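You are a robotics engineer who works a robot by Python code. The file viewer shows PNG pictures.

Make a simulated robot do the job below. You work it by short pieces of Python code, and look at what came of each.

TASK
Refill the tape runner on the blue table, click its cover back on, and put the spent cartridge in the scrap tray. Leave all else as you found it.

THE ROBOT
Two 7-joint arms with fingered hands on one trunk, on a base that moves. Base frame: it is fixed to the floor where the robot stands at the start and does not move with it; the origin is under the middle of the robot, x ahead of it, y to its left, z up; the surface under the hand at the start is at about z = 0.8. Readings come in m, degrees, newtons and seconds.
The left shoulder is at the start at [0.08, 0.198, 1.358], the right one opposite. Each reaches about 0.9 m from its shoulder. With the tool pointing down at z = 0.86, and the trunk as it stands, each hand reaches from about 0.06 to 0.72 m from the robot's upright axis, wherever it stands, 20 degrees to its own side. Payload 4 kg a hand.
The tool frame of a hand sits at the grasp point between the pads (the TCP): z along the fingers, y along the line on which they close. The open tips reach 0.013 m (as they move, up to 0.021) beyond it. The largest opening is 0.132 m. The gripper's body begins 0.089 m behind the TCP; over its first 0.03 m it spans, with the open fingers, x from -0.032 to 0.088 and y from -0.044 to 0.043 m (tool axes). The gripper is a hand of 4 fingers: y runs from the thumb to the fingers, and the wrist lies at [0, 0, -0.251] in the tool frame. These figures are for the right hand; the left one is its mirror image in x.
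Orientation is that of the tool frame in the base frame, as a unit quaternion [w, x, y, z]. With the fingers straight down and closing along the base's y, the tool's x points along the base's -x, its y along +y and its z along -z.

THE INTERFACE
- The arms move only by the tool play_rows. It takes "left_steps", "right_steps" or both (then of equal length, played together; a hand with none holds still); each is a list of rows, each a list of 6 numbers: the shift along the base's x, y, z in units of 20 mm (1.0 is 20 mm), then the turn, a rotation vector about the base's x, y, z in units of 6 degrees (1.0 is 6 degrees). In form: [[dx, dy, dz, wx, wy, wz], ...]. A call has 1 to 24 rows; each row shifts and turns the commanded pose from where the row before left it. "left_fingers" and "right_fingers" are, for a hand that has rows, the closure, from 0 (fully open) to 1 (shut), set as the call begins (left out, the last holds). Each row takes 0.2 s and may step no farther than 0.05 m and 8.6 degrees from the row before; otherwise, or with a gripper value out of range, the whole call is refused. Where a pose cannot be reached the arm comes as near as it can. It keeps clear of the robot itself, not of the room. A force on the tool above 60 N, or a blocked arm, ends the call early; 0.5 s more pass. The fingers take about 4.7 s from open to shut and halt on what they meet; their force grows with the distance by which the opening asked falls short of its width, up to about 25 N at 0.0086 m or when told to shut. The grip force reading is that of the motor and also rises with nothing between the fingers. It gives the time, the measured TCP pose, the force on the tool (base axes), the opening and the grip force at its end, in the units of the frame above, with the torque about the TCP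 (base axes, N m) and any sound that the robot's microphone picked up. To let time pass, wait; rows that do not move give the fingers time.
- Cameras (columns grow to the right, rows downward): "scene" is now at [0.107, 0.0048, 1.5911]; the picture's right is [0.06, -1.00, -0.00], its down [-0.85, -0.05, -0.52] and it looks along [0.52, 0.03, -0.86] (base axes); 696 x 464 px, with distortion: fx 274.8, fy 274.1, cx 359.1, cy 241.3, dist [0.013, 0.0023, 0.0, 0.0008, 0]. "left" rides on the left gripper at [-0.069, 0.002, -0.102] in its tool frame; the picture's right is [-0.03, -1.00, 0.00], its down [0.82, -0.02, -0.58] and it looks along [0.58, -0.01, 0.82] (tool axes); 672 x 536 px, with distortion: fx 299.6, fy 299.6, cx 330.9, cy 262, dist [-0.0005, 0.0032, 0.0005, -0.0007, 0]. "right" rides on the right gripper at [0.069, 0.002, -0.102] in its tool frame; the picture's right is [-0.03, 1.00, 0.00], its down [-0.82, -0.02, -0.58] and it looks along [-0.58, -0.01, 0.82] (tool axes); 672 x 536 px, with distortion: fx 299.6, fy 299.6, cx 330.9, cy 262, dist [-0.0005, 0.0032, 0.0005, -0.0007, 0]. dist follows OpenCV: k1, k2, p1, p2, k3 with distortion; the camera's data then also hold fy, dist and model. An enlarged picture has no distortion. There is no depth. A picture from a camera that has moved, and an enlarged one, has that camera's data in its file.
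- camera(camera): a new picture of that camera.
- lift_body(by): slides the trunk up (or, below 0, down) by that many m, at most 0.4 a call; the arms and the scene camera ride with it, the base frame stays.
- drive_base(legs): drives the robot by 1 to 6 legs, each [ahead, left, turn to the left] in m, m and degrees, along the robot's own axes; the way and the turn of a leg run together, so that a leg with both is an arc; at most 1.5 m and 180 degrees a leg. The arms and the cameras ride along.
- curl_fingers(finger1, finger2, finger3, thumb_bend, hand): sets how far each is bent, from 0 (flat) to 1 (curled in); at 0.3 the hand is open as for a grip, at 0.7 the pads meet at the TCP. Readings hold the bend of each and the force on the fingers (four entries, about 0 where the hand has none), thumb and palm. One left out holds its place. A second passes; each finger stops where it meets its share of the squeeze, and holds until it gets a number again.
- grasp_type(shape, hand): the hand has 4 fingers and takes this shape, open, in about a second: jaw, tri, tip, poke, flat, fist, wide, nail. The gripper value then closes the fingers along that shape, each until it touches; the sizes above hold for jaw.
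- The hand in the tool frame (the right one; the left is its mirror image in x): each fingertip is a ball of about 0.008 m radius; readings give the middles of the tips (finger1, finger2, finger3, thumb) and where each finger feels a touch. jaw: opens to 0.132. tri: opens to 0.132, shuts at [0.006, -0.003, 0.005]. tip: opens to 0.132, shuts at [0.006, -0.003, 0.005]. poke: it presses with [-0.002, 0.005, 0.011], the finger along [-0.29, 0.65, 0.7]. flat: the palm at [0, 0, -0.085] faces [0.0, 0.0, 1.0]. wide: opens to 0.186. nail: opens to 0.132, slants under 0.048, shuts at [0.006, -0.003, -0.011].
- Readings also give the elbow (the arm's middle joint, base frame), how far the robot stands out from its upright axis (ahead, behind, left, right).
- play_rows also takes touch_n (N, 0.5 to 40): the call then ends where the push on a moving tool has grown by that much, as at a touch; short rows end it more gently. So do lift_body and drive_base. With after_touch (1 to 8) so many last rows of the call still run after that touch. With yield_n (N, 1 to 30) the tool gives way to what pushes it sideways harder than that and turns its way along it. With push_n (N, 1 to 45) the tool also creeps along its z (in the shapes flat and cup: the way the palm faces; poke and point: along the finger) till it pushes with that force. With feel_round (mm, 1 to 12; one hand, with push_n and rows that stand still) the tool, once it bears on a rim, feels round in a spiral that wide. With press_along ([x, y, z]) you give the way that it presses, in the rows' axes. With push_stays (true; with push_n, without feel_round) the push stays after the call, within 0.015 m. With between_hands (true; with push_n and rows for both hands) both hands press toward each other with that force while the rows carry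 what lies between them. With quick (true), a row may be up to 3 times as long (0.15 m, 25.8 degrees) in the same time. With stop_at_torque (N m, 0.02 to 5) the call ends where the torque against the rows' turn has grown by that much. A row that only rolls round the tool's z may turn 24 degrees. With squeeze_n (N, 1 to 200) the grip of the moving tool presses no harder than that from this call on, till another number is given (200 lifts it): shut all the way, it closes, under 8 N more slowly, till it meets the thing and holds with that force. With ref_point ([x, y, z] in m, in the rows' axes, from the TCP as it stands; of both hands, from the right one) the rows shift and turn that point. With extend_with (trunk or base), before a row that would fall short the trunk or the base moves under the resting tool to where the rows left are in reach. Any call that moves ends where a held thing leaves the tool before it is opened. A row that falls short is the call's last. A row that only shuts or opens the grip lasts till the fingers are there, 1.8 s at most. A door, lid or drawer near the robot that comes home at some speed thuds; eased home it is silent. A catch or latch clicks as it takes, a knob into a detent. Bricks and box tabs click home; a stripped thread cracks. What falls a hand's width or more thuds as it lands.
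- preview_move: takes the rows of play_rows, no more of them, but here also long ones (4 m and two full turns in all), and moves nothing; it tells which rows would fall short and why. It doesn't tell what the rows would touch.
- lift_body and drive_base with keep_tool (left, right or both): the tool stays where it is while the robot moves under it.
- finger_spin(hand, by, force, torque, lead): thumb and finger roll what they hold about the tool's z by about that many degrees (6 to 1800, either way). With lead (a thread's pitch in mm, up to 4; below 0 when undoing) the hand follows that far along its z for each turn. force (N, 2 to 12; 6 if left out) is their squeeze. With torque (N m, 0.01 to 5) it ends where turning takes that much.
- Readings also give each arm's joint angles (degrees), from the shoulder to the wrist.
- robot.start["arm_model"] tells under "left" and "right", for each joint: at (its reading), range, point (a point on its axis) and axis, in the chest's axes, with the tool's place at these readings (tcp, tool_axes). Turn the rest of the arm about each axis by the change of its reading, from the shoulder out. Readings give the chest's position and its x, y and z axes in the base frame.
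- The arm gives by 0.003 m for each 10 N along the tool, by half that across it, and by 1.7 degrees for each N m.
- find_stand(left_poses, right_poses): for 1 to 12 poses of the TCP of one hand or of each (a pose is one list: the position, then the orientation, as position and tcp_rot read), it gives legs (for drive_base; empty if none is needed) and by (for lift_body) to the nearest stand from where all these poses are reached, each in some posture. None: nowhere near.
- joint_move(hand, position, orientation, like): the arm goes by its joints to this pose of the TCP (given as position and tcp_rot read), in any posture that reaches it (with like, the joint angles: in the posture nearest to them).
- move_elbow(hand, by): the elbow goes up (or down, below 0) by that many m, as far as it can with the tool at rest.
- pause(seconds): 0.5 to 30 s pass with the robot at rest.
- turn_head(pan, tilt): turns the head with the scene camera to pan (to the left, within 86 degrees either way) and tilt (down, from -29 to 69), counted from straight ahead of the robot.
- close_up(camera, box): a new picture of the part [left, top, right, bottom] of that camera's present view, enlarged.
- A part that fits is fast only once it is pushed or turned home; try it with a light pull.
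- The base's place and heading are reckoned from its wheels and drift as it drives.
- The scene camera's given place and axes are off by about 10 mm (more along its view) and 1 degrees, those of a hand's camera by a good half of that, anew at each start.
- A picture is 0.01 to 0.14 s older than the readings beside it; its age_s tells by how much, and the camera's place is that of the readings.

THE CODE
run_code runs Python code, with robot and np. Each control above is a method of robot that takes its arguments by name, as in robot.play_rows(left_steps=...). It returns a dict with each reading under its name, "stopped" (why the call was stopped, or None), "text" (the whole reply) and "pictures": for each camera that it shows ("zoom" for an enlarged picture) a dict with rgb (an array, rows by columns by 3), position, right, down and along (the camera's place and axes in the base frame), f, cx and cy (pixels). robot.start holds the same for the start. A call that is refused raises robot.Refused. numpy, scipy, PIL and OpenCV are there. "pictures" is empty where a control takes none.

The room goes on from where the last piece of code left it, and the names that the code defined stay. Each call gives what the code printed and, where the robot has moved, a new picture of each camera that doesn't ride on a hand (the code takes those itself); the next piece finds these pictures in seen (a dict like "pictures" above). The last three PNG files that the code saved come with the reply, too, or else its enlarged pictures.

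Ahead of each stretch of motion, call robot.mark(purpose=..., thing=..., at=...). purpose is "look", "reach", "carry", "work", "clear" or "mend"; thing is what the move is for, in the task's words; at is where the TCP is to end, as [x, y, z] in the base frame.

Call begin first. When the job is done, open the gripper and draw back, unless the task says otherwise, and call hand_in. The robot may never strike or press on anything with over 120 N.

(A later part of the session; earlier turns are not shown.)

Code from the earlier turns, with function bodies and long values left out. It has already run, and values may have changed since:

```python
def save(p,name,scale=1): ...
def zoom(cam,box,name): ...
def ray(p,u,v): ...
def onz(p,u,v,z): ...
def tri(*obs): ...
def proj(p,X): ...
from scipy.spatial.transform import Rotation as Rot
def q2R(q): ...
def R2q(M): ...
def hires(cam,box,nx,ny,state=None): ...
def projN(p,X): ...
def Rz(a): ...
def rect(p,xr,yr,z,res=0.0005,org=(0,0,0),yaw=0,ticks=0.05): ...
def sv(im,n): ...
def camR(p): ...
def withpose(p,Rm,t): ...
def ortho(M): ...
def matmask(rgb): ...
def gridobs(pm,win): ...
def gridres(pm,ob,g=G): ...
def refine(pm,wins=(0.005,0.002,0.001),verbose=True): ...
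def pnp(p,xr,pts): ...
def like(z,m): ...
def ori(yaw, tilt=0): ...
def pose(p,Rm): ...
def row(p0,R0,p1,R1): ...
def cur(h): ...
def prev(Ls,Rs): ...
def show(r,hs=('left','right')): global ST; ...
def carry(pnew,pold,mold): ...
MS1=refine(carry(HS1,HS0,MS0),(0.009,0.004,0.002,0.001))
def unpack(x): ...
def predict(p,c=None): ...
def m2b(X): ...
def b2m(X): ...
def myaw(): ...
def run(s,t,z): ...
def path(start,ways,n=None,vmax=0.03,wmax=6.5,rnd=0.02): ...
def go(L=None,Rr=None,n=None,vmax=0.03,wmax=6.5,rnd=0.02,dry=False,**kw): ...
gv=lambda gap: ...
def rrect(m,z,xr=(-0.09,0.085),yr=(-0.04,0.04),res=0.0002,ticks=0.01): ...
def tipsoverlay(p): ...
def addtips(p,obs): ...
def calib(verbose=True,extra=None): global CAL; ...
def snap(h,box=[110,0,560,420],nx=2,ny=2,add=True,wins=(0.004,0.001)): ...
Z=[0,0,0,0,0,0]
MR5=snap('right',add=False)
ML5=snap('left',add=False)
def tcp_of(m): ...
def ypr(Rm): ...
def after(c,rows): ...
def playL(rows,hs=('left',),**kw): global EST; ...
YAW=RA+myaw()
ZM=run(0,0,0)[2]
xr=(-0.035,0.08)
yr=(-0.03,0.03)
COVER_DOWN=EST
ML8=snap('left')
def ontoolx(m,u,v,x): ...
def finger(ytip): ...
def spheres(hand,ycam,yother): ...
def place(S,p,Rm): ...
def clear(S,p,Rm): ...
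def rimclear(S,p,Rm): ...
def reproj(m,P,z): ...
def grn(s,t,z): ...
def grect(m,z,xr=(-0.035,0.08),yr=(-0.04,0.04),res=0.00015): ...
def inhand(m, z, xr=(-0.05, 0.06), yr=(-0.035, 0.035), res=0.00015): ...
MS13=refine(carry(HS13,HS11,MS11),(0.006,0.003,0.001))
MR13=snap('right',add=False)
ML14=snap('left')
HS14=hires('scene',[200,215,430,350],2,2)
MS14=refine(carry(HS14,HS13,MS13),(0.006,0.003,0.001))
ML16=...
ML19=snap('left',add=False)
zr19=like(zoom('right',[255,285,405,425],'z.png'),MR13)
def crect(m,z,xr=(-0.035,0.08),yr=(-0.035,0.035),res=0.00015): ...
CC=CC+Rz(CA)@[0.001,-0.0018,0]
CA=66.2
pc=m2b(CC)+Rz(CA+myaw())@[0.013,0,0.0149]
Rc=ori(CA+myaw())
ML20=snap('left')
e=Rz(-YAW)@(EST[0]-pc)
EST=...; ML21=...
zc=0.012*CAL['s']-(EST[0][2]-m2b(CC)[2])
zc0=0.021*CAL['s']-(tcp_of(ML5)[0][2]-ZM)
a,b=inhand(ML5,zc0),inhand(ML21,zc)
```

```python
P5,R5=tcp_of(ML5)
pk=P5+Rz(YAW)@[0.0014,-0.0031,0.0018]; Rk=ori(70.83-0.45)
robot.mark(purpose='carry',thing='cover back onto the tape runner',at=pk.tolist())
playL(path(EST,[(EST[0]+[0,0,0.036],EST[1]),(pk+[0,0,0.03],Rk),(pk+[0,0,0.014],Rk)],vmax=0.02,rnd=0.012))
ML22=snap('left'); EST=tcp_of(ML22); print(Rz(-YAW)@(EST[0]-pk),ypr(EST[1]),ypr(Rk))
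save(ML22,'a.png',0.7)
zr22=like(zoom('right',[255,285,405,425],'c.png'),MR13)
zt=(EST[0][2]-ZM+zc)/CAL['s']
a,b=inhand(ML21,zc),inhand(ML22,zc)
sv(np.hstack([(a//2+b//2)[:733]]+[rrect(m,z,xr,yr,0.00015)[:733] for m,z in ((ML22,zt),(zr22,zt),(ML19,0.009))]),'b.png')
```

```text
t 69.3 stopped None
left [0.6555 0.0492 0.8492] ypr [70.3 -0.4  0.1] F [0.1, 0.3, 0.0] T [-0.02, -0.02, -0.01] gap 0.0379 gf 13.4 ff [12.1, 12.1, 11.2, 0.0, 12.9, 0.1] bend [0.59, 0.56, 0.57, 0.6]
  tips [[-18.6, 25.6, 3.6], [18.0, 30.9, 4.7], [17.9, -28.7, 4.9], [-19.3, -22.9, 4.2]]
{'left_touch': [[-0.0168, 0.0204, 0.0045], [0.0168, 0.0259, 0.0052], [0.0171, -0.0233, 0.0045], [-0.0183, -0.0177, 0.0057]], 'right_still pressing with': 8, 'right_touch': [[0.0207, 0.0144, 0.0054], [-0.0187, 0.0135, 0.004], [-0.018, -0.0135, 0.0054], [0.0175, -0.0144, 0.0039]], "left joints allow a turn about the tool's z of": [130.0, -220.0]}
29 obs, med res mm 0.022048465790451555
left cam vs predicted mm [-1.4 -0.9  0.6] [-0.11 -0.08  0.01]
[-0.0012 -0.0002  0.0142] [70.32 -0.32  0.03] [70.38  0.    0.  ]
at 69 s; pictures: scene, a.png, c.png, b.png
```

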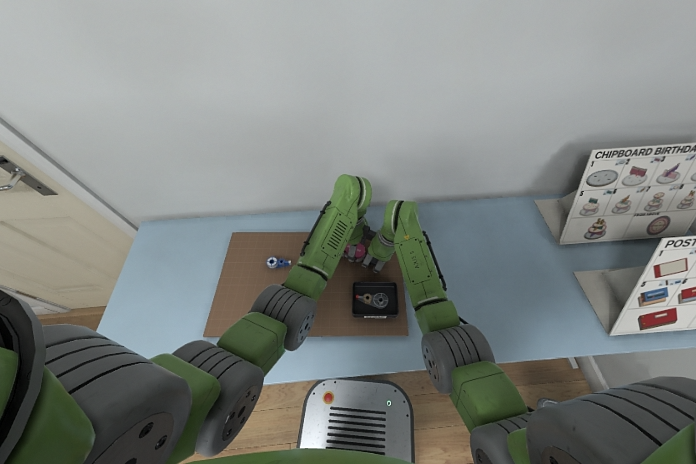

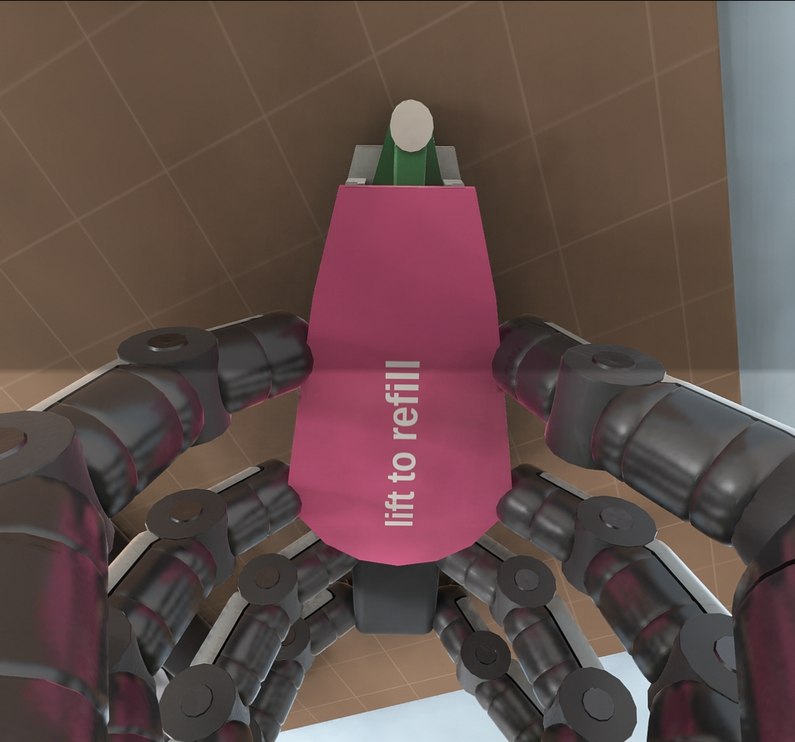

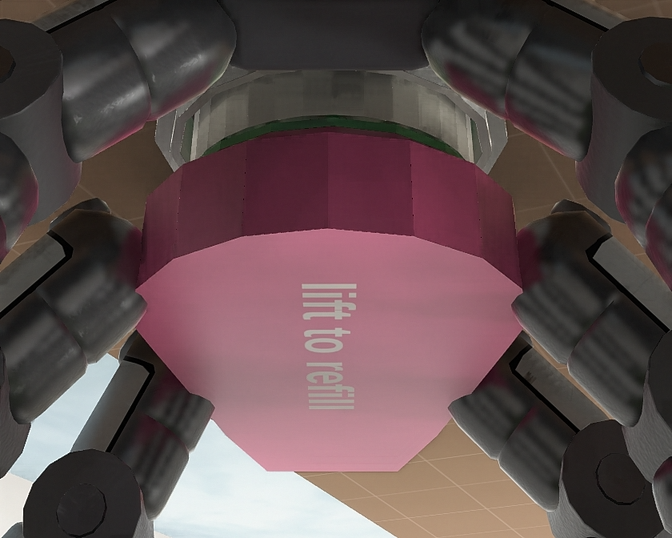

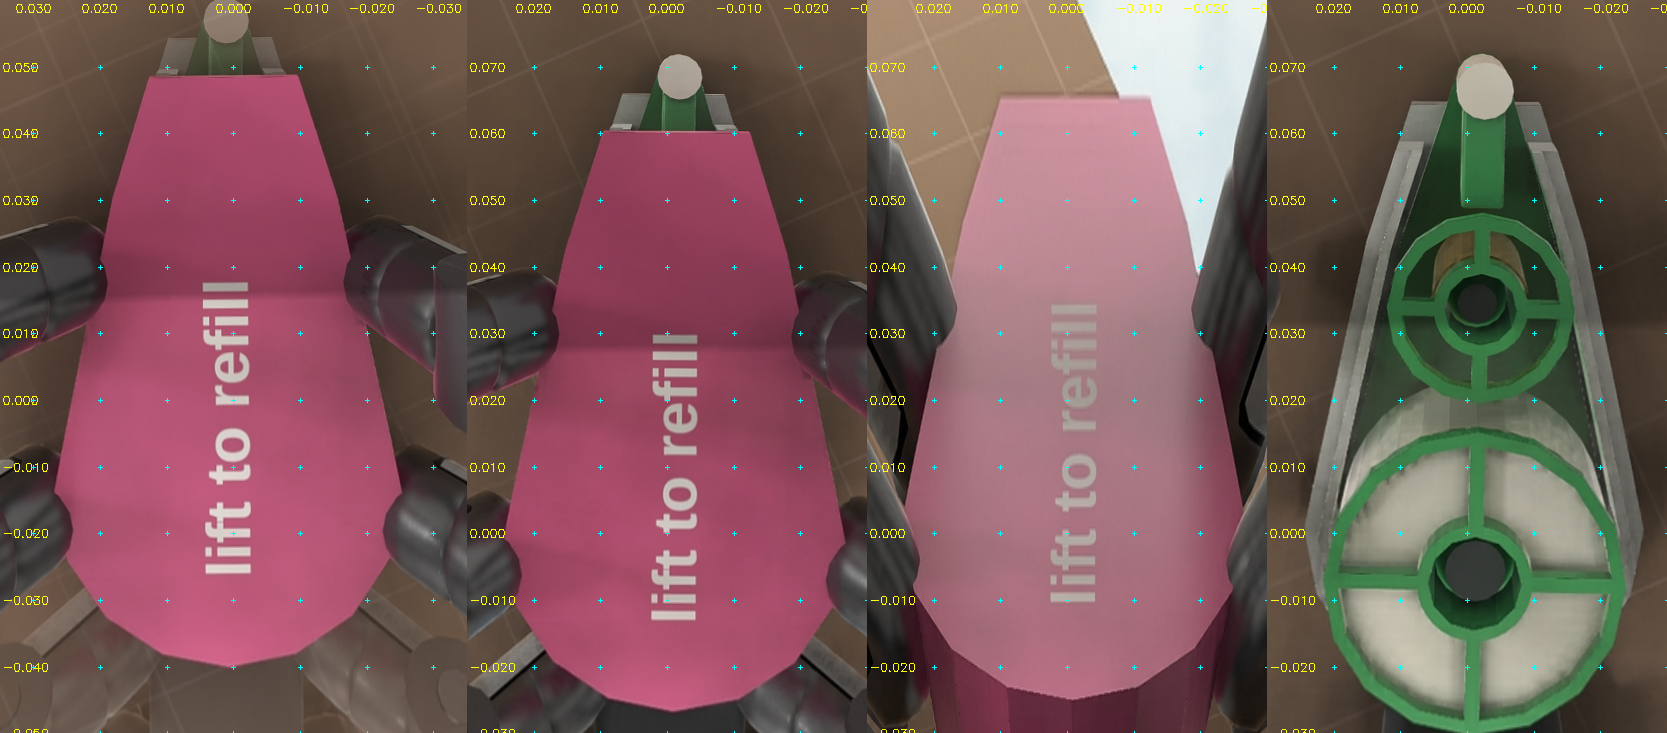

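```python
d=Rz(YAW)@[0.0011,0.0001,-0.003]/0.02; w=Rot.from_matrix(Rk@EST[1].T).as_rotvec(degrees=True)/6
rows=[[*d.tolist(),*w.tolist()]]+[[0,0,-v/20,0,0,0] for v in (2.5,2.5,2,1.5,1.5,1.2)]
playL(rows,touch_n=5,hs=('left','right'))
ML23=snap('left',add=False); EST=tcp_of(ML23); print(Rz(-YAW)@(EST[0]-pk),ypr(EST[1]),ypr(Rk))
zr23=like(zoom('right',[255,285,405,425],'a.png'),MR13)
zt=(EST[0][2]-ZM+zc)/CAL['s']; print(zt)
sv(np.hstack([rrect(m,z,xr,yr,0.00015) for m,z in ((ML23,zt),(zr23,0.021),(ML5,0.021),(MR5,0.021))]),'b.png')
zs=zoom('scene',[335,238,377,268],'c.png')
```

```text
t 71.0 stopped None
left [0.6552 0.0503 0.8366] ypr [70.4  0.2 -0. ] F [0.0, 0.5, -0.3] T [-0.03, 0.01, -0.04] gap 0.0379 gf 13.7 ff [12.1, 12.3, 11.4, 0.0, 13.0, 0.0] bend [0.59, 0.56, 0.57, 0.6]
  tips [[-18.6, 25.6, 3.6], [18.0, 30.9, 4.7], [17.9, -28.7, 4.9], [-19.3, -22.9, 4.2]]
right [ 0.6299 -0.0184  0.8305] ypr [ 71.2 -13.   -0.1] F [-0.3, -0.2, 7.9] T [-0.11, 0.15, 0.0] gap 0.0245 gf 22.1 ff [27.9, 22.9, 21.8, 0.0, 22.3, 0.0] bend [0.64, 0.64, 0.64, 0.63]
  tips [[17.8, 19.4, 4.6], [-18.4, 19.5, 5.3], [-17.8, -18.9, 4.8], [17.7, -18.3, 4.3]]
{'left_touch': [[-0.0172, 0.0218, 0.0046], [0.017, 0.0262, 0.005], [0.0174, -0.0241, 0.0052], [-0.0177, -0.0184, 0.005]], 'right_still pressing with': 8, 'right_touch': [[0.02, 0.0148, 0.0069], [-0.0177, 0.014, 0.0044], [-0.018, -0.0143, 0.0056], [0.0182, -0.0138, 0.0039]], "left joints allow a turn about the tool's z of": [130.0, -210.0]}
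20 obs, med res mm 0.015979215397643465
left cam vs predicted mm [-1.  -1.3 -0.3] [-0.03 -0.14 -0.04]
[-0.0003 -0.0001  0.0006] [70.33  0.13 -0.16] [70.38  0.    0.  ]
0.02161852987224068
at 71 s; pictures: scene, a.png, b.png, c.png
```

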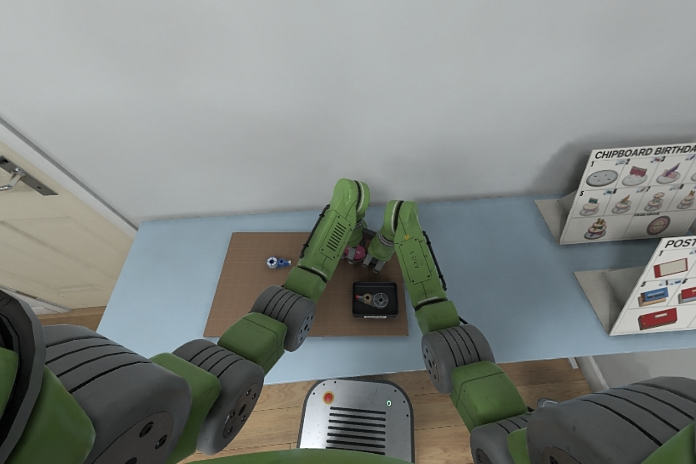

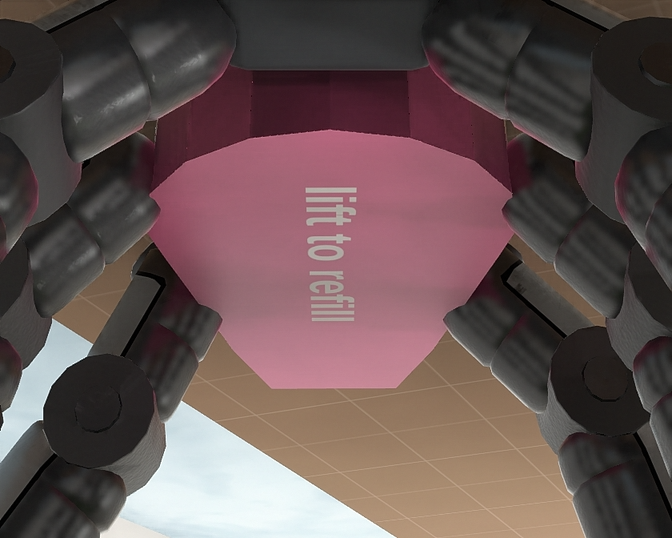

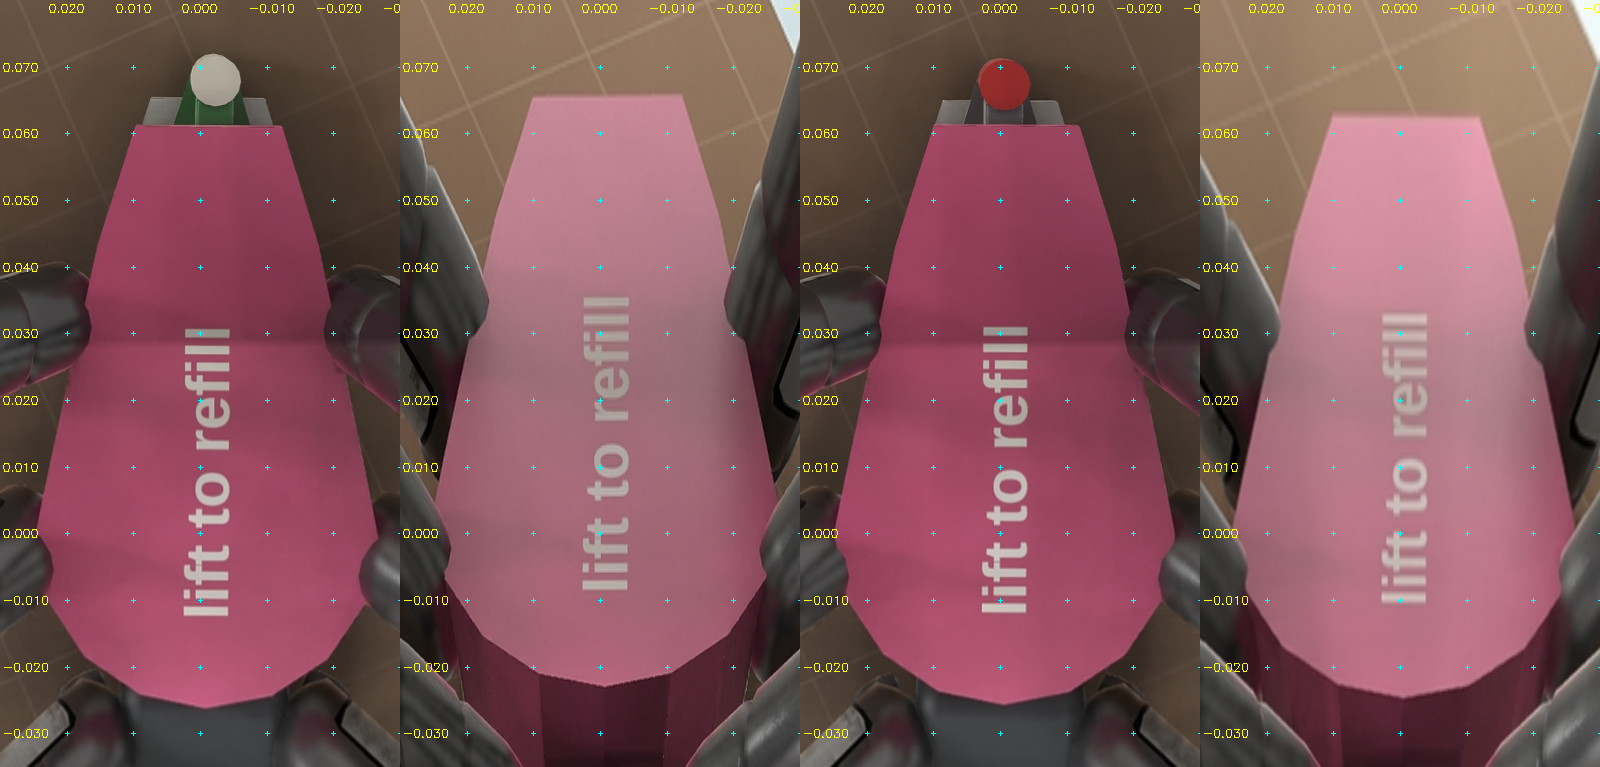

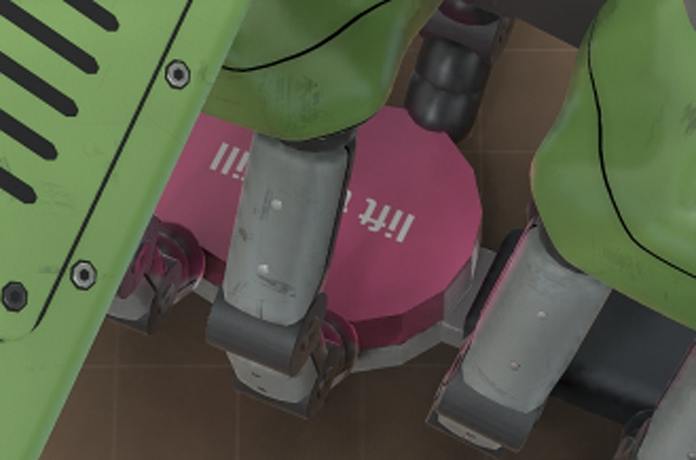

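```python
robot.mark(purpose='work',thing='cover: press it until it clicks',at=pk.tolist())
r=playL([Z]*6,push_n=16,hs=('left','right'))
ML24=snap('left',add=False); EST=tcp_of(ML24); print(Rz(-YAW)@(EST[0]-pk),ypr(EST[1]))
MR24=snap('right',add=False); zr24=like(zoom('right',[255,285,405,425],'a.png'),MR24)
sv(np.hstack([rrect(m,z,xr,yr,0.00015) for m,z in ((ML24,0.021),(zr24,0.021),(ML5,0.021),(MR5,0.021))]),'b.png')
```

```text
t 72.4 stopped None
left [0.6547 0.0485 0.8326] ypr [70.3  0.3 -0.4] F [-1.6, 2.0, 14.3] T [0.08, 0.11, -0.03] gap 0.038 gf 14.1 ff [14.3, 14.4, 12.3, 0.0, 13.8, 0.0] bend [0.59, 0.56, 0.58, 0.6]
  tips [[-18.6, 25.6, 3.6], [18.0, 30.9, 4.7], [18.3, -29.3, 3.3], [-19.3, -22.9, 4.2]]
right [ 0.6299 -0.0184  0.8305] ypr [ 71.  -13.   -0.2] F [1.2, -0.7, 8.9] T [-0.11, 0.19, -0.03] gap 0.0245 gf 22.5 ff [29.6, 22.4, 22.0, 0.0, 22.1, 0.0] bend [0.64, 0.64, 0.64, 0.63]
  tips [[17.8, 19.4, 4.6], [-18.4, 19.5, 5.3], [-17.8, -18.9, 4.8], [17.7, -18.3, 4.3]]
{'left_mean force': [-3.7, 1.9, 12.82], 'left_touch': [[-0.0169, 0.0208, 0.0051], [0.0171, 0.0261, 0.0053], [0.0172, -0.0245, 0.0047], [-0.018, -0.0183, 0.0057]], 'right_mean force': [1.54, -0.55, 7.77], 'right_still pressing with': 8, 'right_touch': [[0.0202, 0.0151, 0.0067], [-0.0179, 0.0151, 0.0049], [-0.0186, -0.014, 0.0057], [0.0177, -0.0142, 0.0041]], "left joints allow a turn about the tool's z of": [130.0, -210.0], 'heard': 'snap'}
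18 obs, med res mm 0.023478581224242734
left cam vs predicted mm [ 0.7 -0.1  1.4] [ 0.11 -0.05 -0.01]
[-0.0002 -0.0011 -0.0018] [70.29  0.14 -0.38]
35 obs, med res mm 0.024501497171369735
right cam vs predicted mm [ 0.7 -0.2 -0.4] [0.02 0.06 0.15]
at 72 s; pictures: scene, a.png, b.png
```

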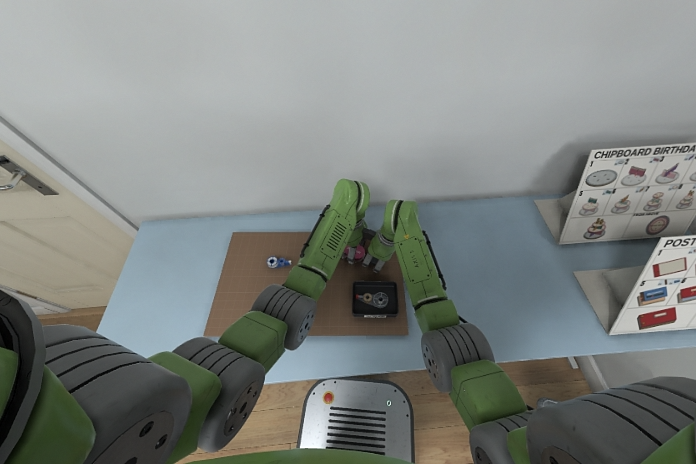

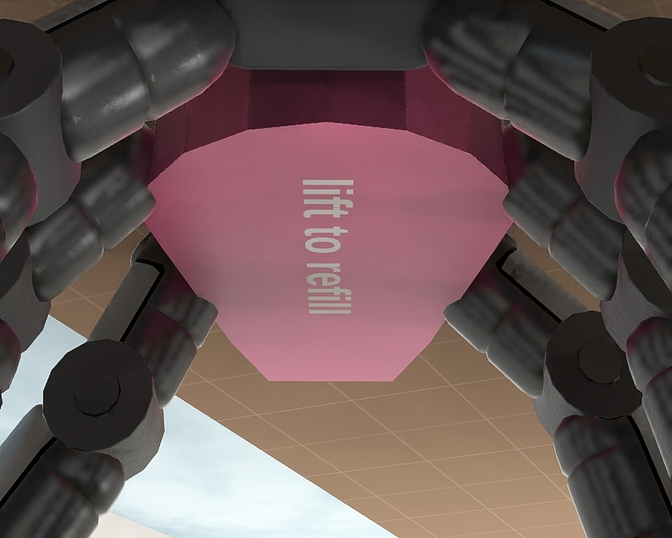

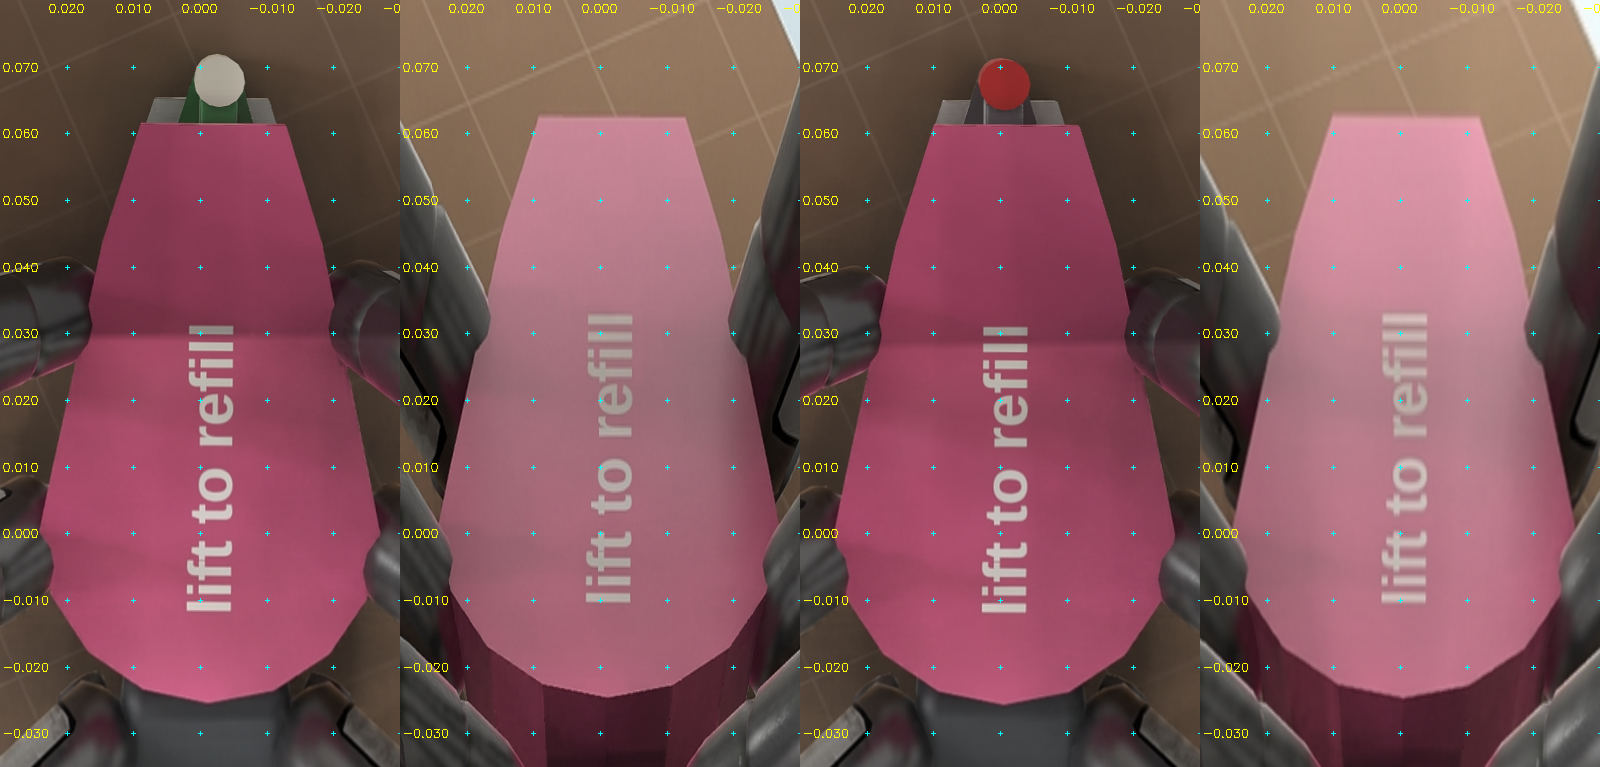

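```python
robot.mark(purpose='work',thing='cover: light pull to check it holds',at=(pk+[0,0,0.001]).tolist())
r=playL([[0,0,0.11,0,0,0],[0,0,0.10,0,0,0],Z,Z],hs=('left','right'))
fz=r['left_mean force'][2]; print(fz)
ML25=snap('left',add=False); EST=tcp_of(ML25); print(Rz(-YAW)@(EST[0]-pk),ypr(EST[1]))
```

```text
t 73.3 stopped None
left [0.6548 0.0484 0.8331] ypr [70.3  0.2 -0.3] F [-0.2, 0.1, 7.2] T [0.02, 0.04, -0.06] gap 0.0379 gf 14.0 ff [13.4, 13.5, 12.6, 0.0, 14.1, 0.0] bend [0.59, 0.56, 0.58, 0.6]
  tips [[-18.6, 25.6, 3.6], [18.0, 30.9, 4.7], [18.1, -29.4, 5.7], [-19.3, -22.9, 4.2]]
right [ 0.6312 -0.0178  0.83  ] ypr [ 71.1 -12.9  -0.1] F [-0.4, -0.5, 7.0] T [-0.13, 0.14, -0.02] gap 0.0245 gf 21.8 ff [28.1, 22.6, 21.8, 0.1, 22.0, 0.0] bend [0.64, 0.64, 0.64, 0.63]
  tips [[17.8, 19.4, 4.6], [-18.4, 19.5, 5.3], [-17.8, -18.9, 4.8], [17.7, -18.3, 4.3]]
{'left_mean force': [-0.14, 0.44, 7.4], 'left_touch': [[-0.0177, 0.0213, 0.0055], [0.0168, 0.0258, 0.0056], [0.0164, -0.0238, 0.0055], [-0.0178, -0.0189, 0.005]], 'right_mean force': [0.19, -0.63, 8.43], 'right_still pressing with': 8, 'right_touch': [[0.0205, 0.0149, 0.0072], [-0.0175, 0.0143, 0.0051], [-0.0184, -0.0138, 0.0052], [0.0187, -0.0141, 0.0041]], "left joints allow a turn about the tool's z of": [130.0, -210.0]}
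7.4
19 obs, med res mm 0.013739043931093597
left cam vs predicted mm [0.7 0.1 1.3] [ 0.06 -0.   -0.04]
[-0.0002 -0.001  -0.0013] [70.26  0.14 -0.26]
at 73 s; pictures: scene, 335_zoom.png, 336_zoom.png, 337_zoom.png
```

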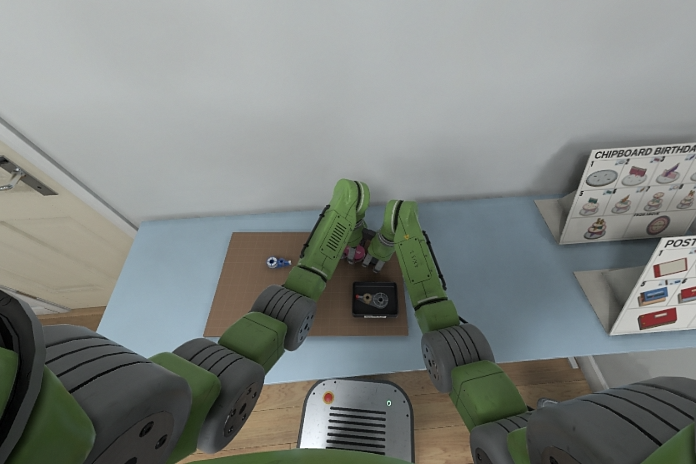

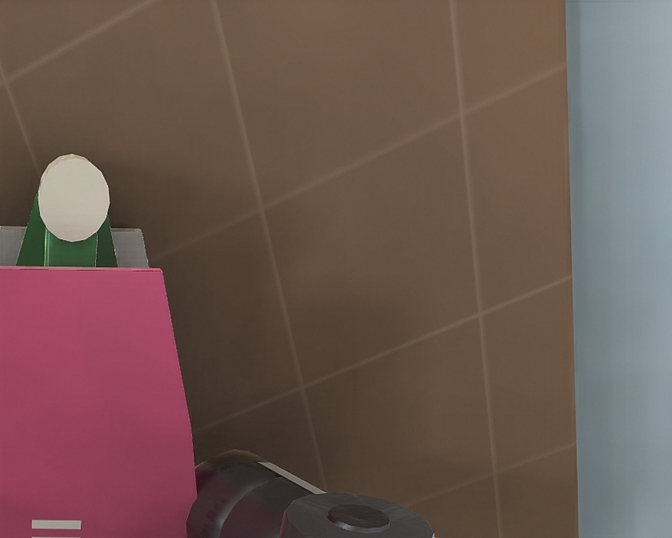

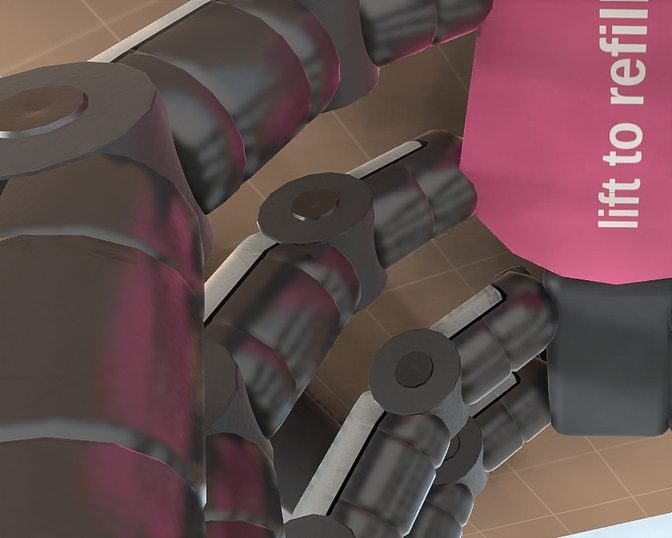

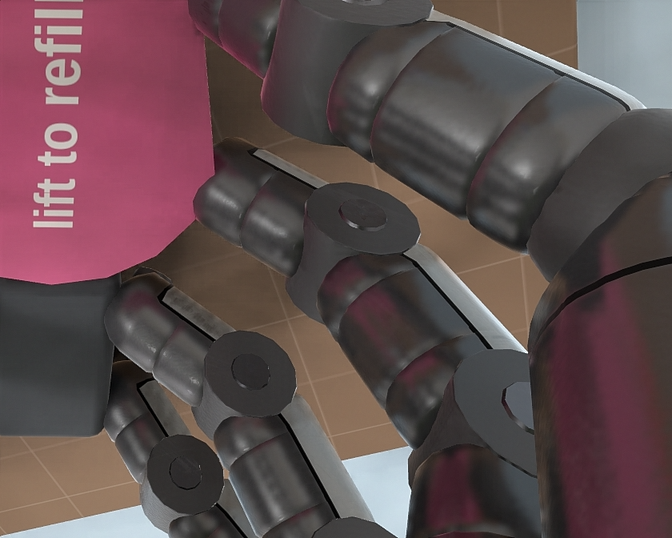

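```python
r=playL([[0,0,0.11,0,0,0],[0,0,0.09,0,0,0],Z,Z],hs=('left','right'))
print(r['left_mean force'])
ML25=snap('left',add=False); EST=tcp_of(ML25); print(Rz(-YAW)@(EST[0]-pk),ypr(EST[1]))
zr25=zoom('right',[255,285,405,425],'a.png')
```

```text
t 74.2 stopped None
left [0.6553 0.0493 0.8348] ypr [70.3  0.1 -0.1] F [0.4, 0.9, 1.4] T [0.01, 0.05, -0.01] gap 0.0375 gf 14.6 ff [12.9, 12.8, 12.4, 0.0, 13.8, 0.0] bend [0.59, 0.56, 0.58, 0.6]
  tips [[-18.6, 25.6, 3.6], [18.0, 30.9, 4.7], [18.1, -29.4, 5.7], [-19.3, -22.9, 4.2]]
right [ 0.6312 -0.0178  0.83  ] ypr [ 71.1 -12.9  -0.1] F [-1.5, -1.3, 8.1] T [-0.12, 0.14, 0.04] gap 0.0245 gf 22.0 ff [28.1, 23.1, 21.6, 0.1, 22.2, 0.0] bend [0.64, 0.64, 0.64, 0.63]
  tips [[17.8, 19.4, 4.6], [-18.4, 19.5, 5.3], [-17.8, -18.9, 4.8], [17.7, -18.3, 4.3]]
{'left_mean force': [0.96, 0.98, 1.72], 'left_touch': [[-0.0174, 0.0204, 0.0047], [0.0169, 0.0266, 0.0046], [0.0174, -0.0237, 0.0056], [-0.0176, -0.0172, 0.0051]], 'right_mean force': [-0.63, -1.14, 7.96], 'right_still pressing with': 8, 'right_touch': [[0.0197, 0.0154, 0.0069], [-0.0173, 0.0135, 0.0054], [-0.0174, -0.0129, 0.0048], [0.0168, -0.0135, 0.0042]], "left joints allow a turn about the tool's z of": [130.0, -210.0]}
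[0.96, 0.98, 1.72]
21 obs, med res mm 0.01555917901935322
left cam vs predicted mm [-0.3 -0.4 -0.1] [-0.07 -0.03 -0.01]
[-0.0002 -0.0007 -0.0009] [70.29  0.12 -0.15]
at 74 s; pictures: scene, a.png
```

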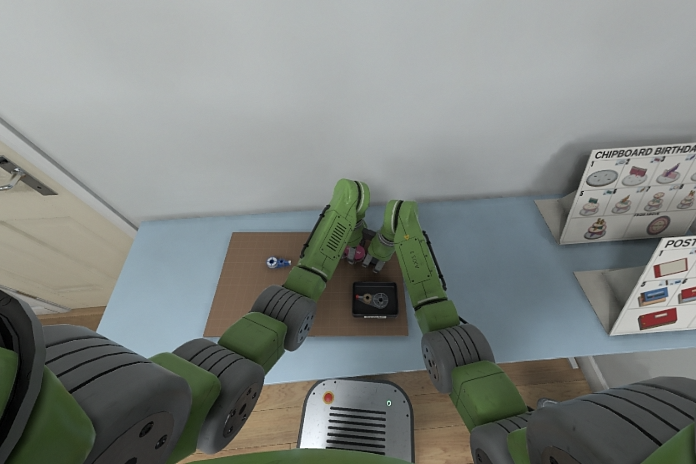

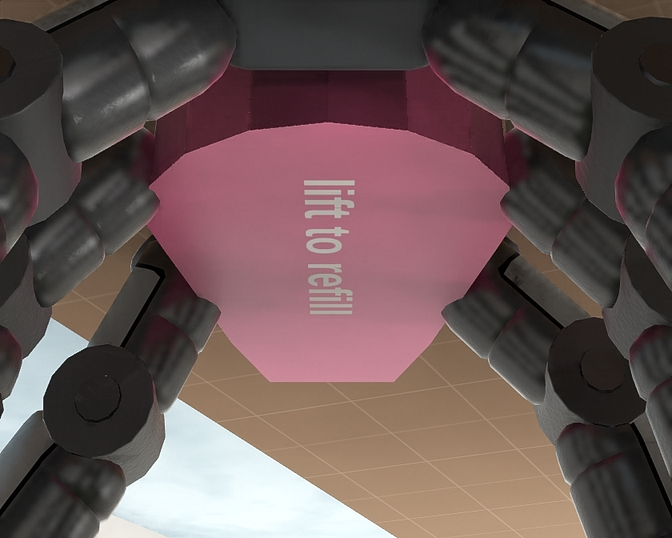

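```python
r=playL([[0,0,0.07,0,0,0],[0,0,0.06,0,0,0],Z,Z],hs=('left','right'))
print(r['left_mean force'])
ML25=snap('left',add=False); EST=tcp_of(ML25); print(Rz(-YAW)@(EST[0]-pk),ypr(EST[1]))
zr25=zoom('right',[255,285,405,425],'a.png')
```

```text
t 75.1 stopped None
left [0.6551 0.0483 0.835 ] ypr [70.3  0.1 -0.1] F [0.2, 0.9, -2.0] T [-0.01, -0.01, 0.0] gap 0.0374 gf 13.8 ff [12.5, 12.3, 12.1, 0.1, 13.6, 0.0] bend [0.59, 0.56, 0.57, 0.6]
  tips [[-18.6, 25.6, 3.6], [18.0, 30.9, 4.7], [18.1, -29.4, 5.7], [-19.3, -22.9, 4.2]]
right [ 0.6312 -0.0177  0.8301] ypr [ 71.2 -13.2   0. ] F [-1.6, -2.2, 9.4] T [-0.02, 0.14, 0.07] gap 0.0245 gf 22.1 ff [26.5, 23.6, 21.1, 0.1, 22.3, 0.0] bend [0.64, 0.64, 0.64, 0.63]
  tips [[18.2, 18.4, 3.9], [-18.4, 19.5, 5.3], [-17.8, -18.9, 4.8], [17.7, -18.3, 4.3]]
{'left_mean force': [1.47, 0.74, -1.98], 'left_touch': [[-0.0169, 0.0214, 0.0046], [0.0174, 0.0265, 0.0051], [0.017, -0.0243, 0.0051], [-0.018, -0.0173, 0.0048]], 'right_mean force': [-1.05, -1.13, 8.41], 'right_still pressing with': 8, 'right_touch': [[0.0191, 0.0142, 0.0064], [-0.0181, 0.014, 0.0045], [-0.0174, -0.0137, 0.0061], [0.0179, -0.015, 0.0046]], "left joints allow a turn about the tool's z of": [130.0, -210.0]}
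[1.47, 0.74, -1.98]
20 obs, med res mm 0.01549301365651179
left cam vs predicted mm [-0.6  0.7  0.8] [-0.05 -0.04  0.04]
[-0.0003 -0.0001  0.0002] [70.35  0.09 -0.15]
at 75 s; pictures: scene, a.png
```

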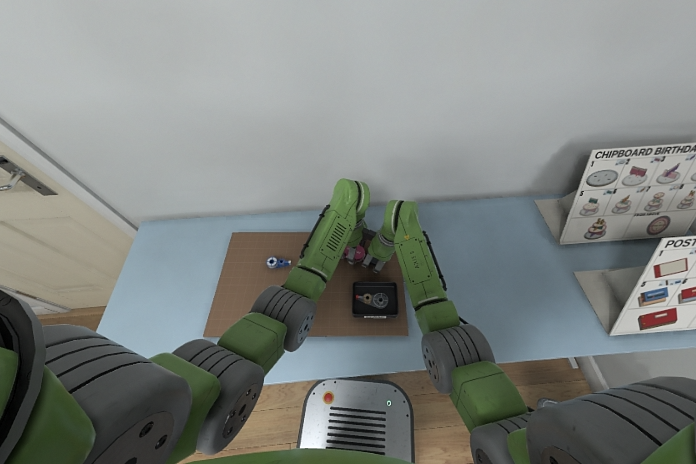

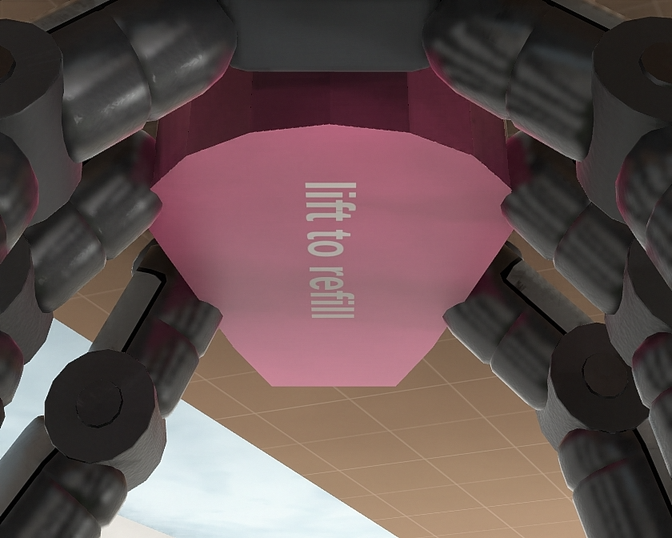

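```python
pL=np.array([0.56,0.20,0.99]); pR=np.array([0.55,-0.19,0.99])
robot.mark(purpose='clear',thing='tape runner',at=pL.tolist())
r=robot.play_rows(left_steps=[[0,0,-0.05,0,0,0]]+[Z]*5,right_steps=[[0,0,0.05,0,0,0]]*6,left_fingers=gv(0.07),right_fingers=gv(0.048)); show(r)
assert r['left_finger_gap']>0.056 and r['right_finger_gap']>0.034
l,rr=cur('left'),cur('right')
go(L=[(l[0]+[0,0.002,0.05],l[1]),(pL,l[1])],Rr=[(rr[0]+[0,-0.004,0.05],rr[1]),(pR,ori(YAW))])
HS9=hires('scene',[200,215,430,350],2,2); MS9=refine(carry(HS9,HS14,MS14),(0.006,0.003,0.001))
save(HS9,'a.png',0.8); zs=like(zoom('scene',[330,236,390,276],'b.png'),MS9)
sv(np.hstack([rrect(zs,0.021),rrect(MS1,0.021)]),'c.png')
```

```text
t 76.8 stopped None
left [0.6553 0.048  0.8355] ypr [70.3  0.2 -0.1] F [-0.5, 0.1, -0.5] T [0.0, -0.06, -0.02] gap 0.0697 gf 0.0 ff [0.0, 0.1, 0.0, 0.0, 0.0, 0.1] bend [0.49, 0.49, 0.49, 0.49]
  tips [[-17.1, 42.0, 4.6], [18.5, 43.0, 4.8], [18.1, -43.4, 4.8], [-18.8, -43.2, 4.5]]
right [ 0.6299 -0.0189  0.8314] ypr [ 71.2 -13.    0. ] F [0.2, 0.5, 0.1] T [0.0, 0.04, 0.01] gap 0.048 gf 0.0 ff [0.0, 0.0, 0.0, 0.1, 0.0, 0.0] bend [0.54, 0.56, 0.56, 0.56]
  tips [[18.2, 34.9, 5.1], [-18.3, 31.6, 5.1], [-18.2, -32.7, 5.1], [17.3, -31.4, 6.1]]
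{"left joints allow a turn about the tool's z of": [130.0, -210.0], "right joints allow a turn about the tool's z of": [170.0, -170.0]}
t 79.6 stopped None
left [0.5596 0.2015 0.9895] ypr [70.3  0.2 -0.1] F [0.6, 0.1, 0.0] T [0.02, 0.04, 0.02] gap 0.0697 gf 0.0 ff [0.0, 0.0, 0.0, 0.0, 0.0, 0.0] bend [0.49, 0.49, 0.49, 0.49]
  tips [[-17.1, 42.0, 4.6], [18.5, 43.0, 4.8], [18.1, -43.4, 4.8], [-18.8, -43.2, 4.5]]
right [ 0.5508 -0.1895  0.9904] ypr [71.  -0.3  0.1] F [1.3, 0.2, -1.1] T [-0.01, -0.03, -0.01] gap 0.0471 gf 0.0 ff [0.1, 0.0, 0.0, 0.1, 0.0, 0.0] bend [0.55, 0.56, 0.56, 0.56]
  tips [[18.5, 32.0, 5.3], [-18.3, 31.6, 5.1], [-18.2, -32.7, 5.1], [17.3, -31.4, 6.1]]
{"left joints allow a turn about the tool's z of": [90.0, -260.0], "right joints allow a turn about the tool's z of": [220.0, -130.0]}
300 obs, med res mm 0.08141992700713696
at 80 s; pictures: scene, a.png, b.png, c.png
```

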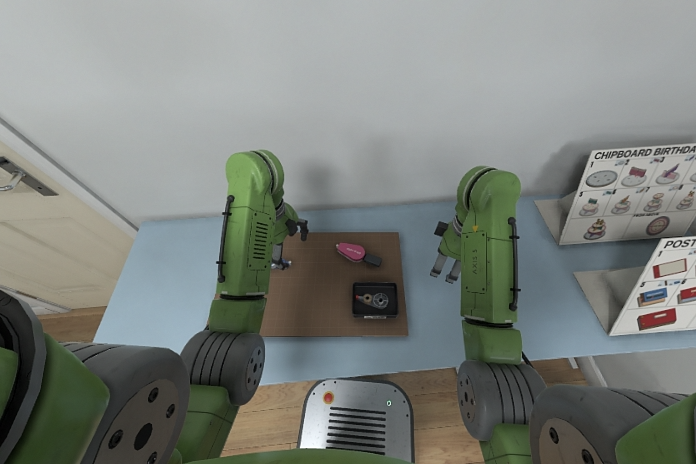

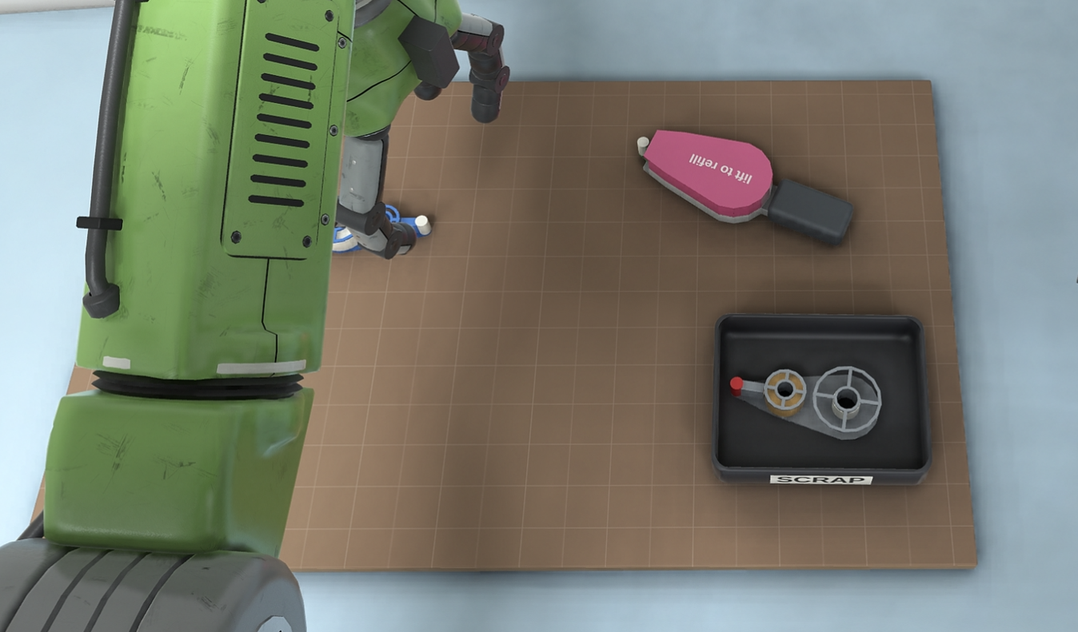

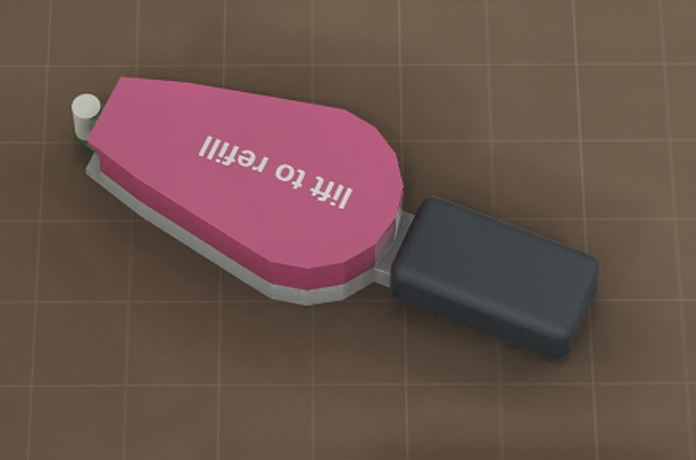

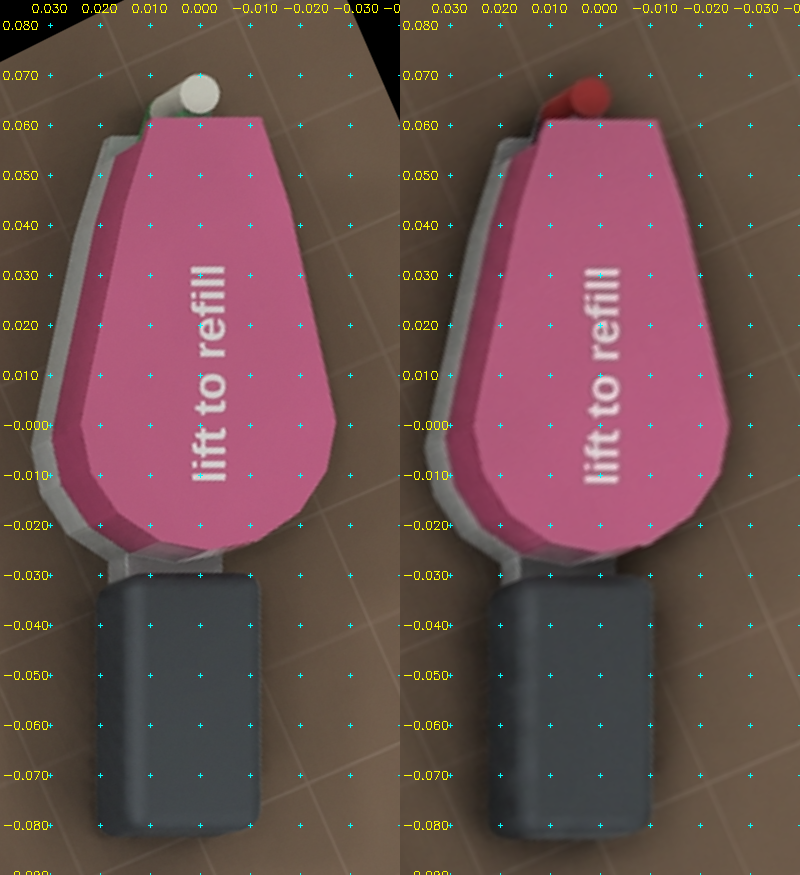

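Request:
hand_in()

```text
Handed in.
```

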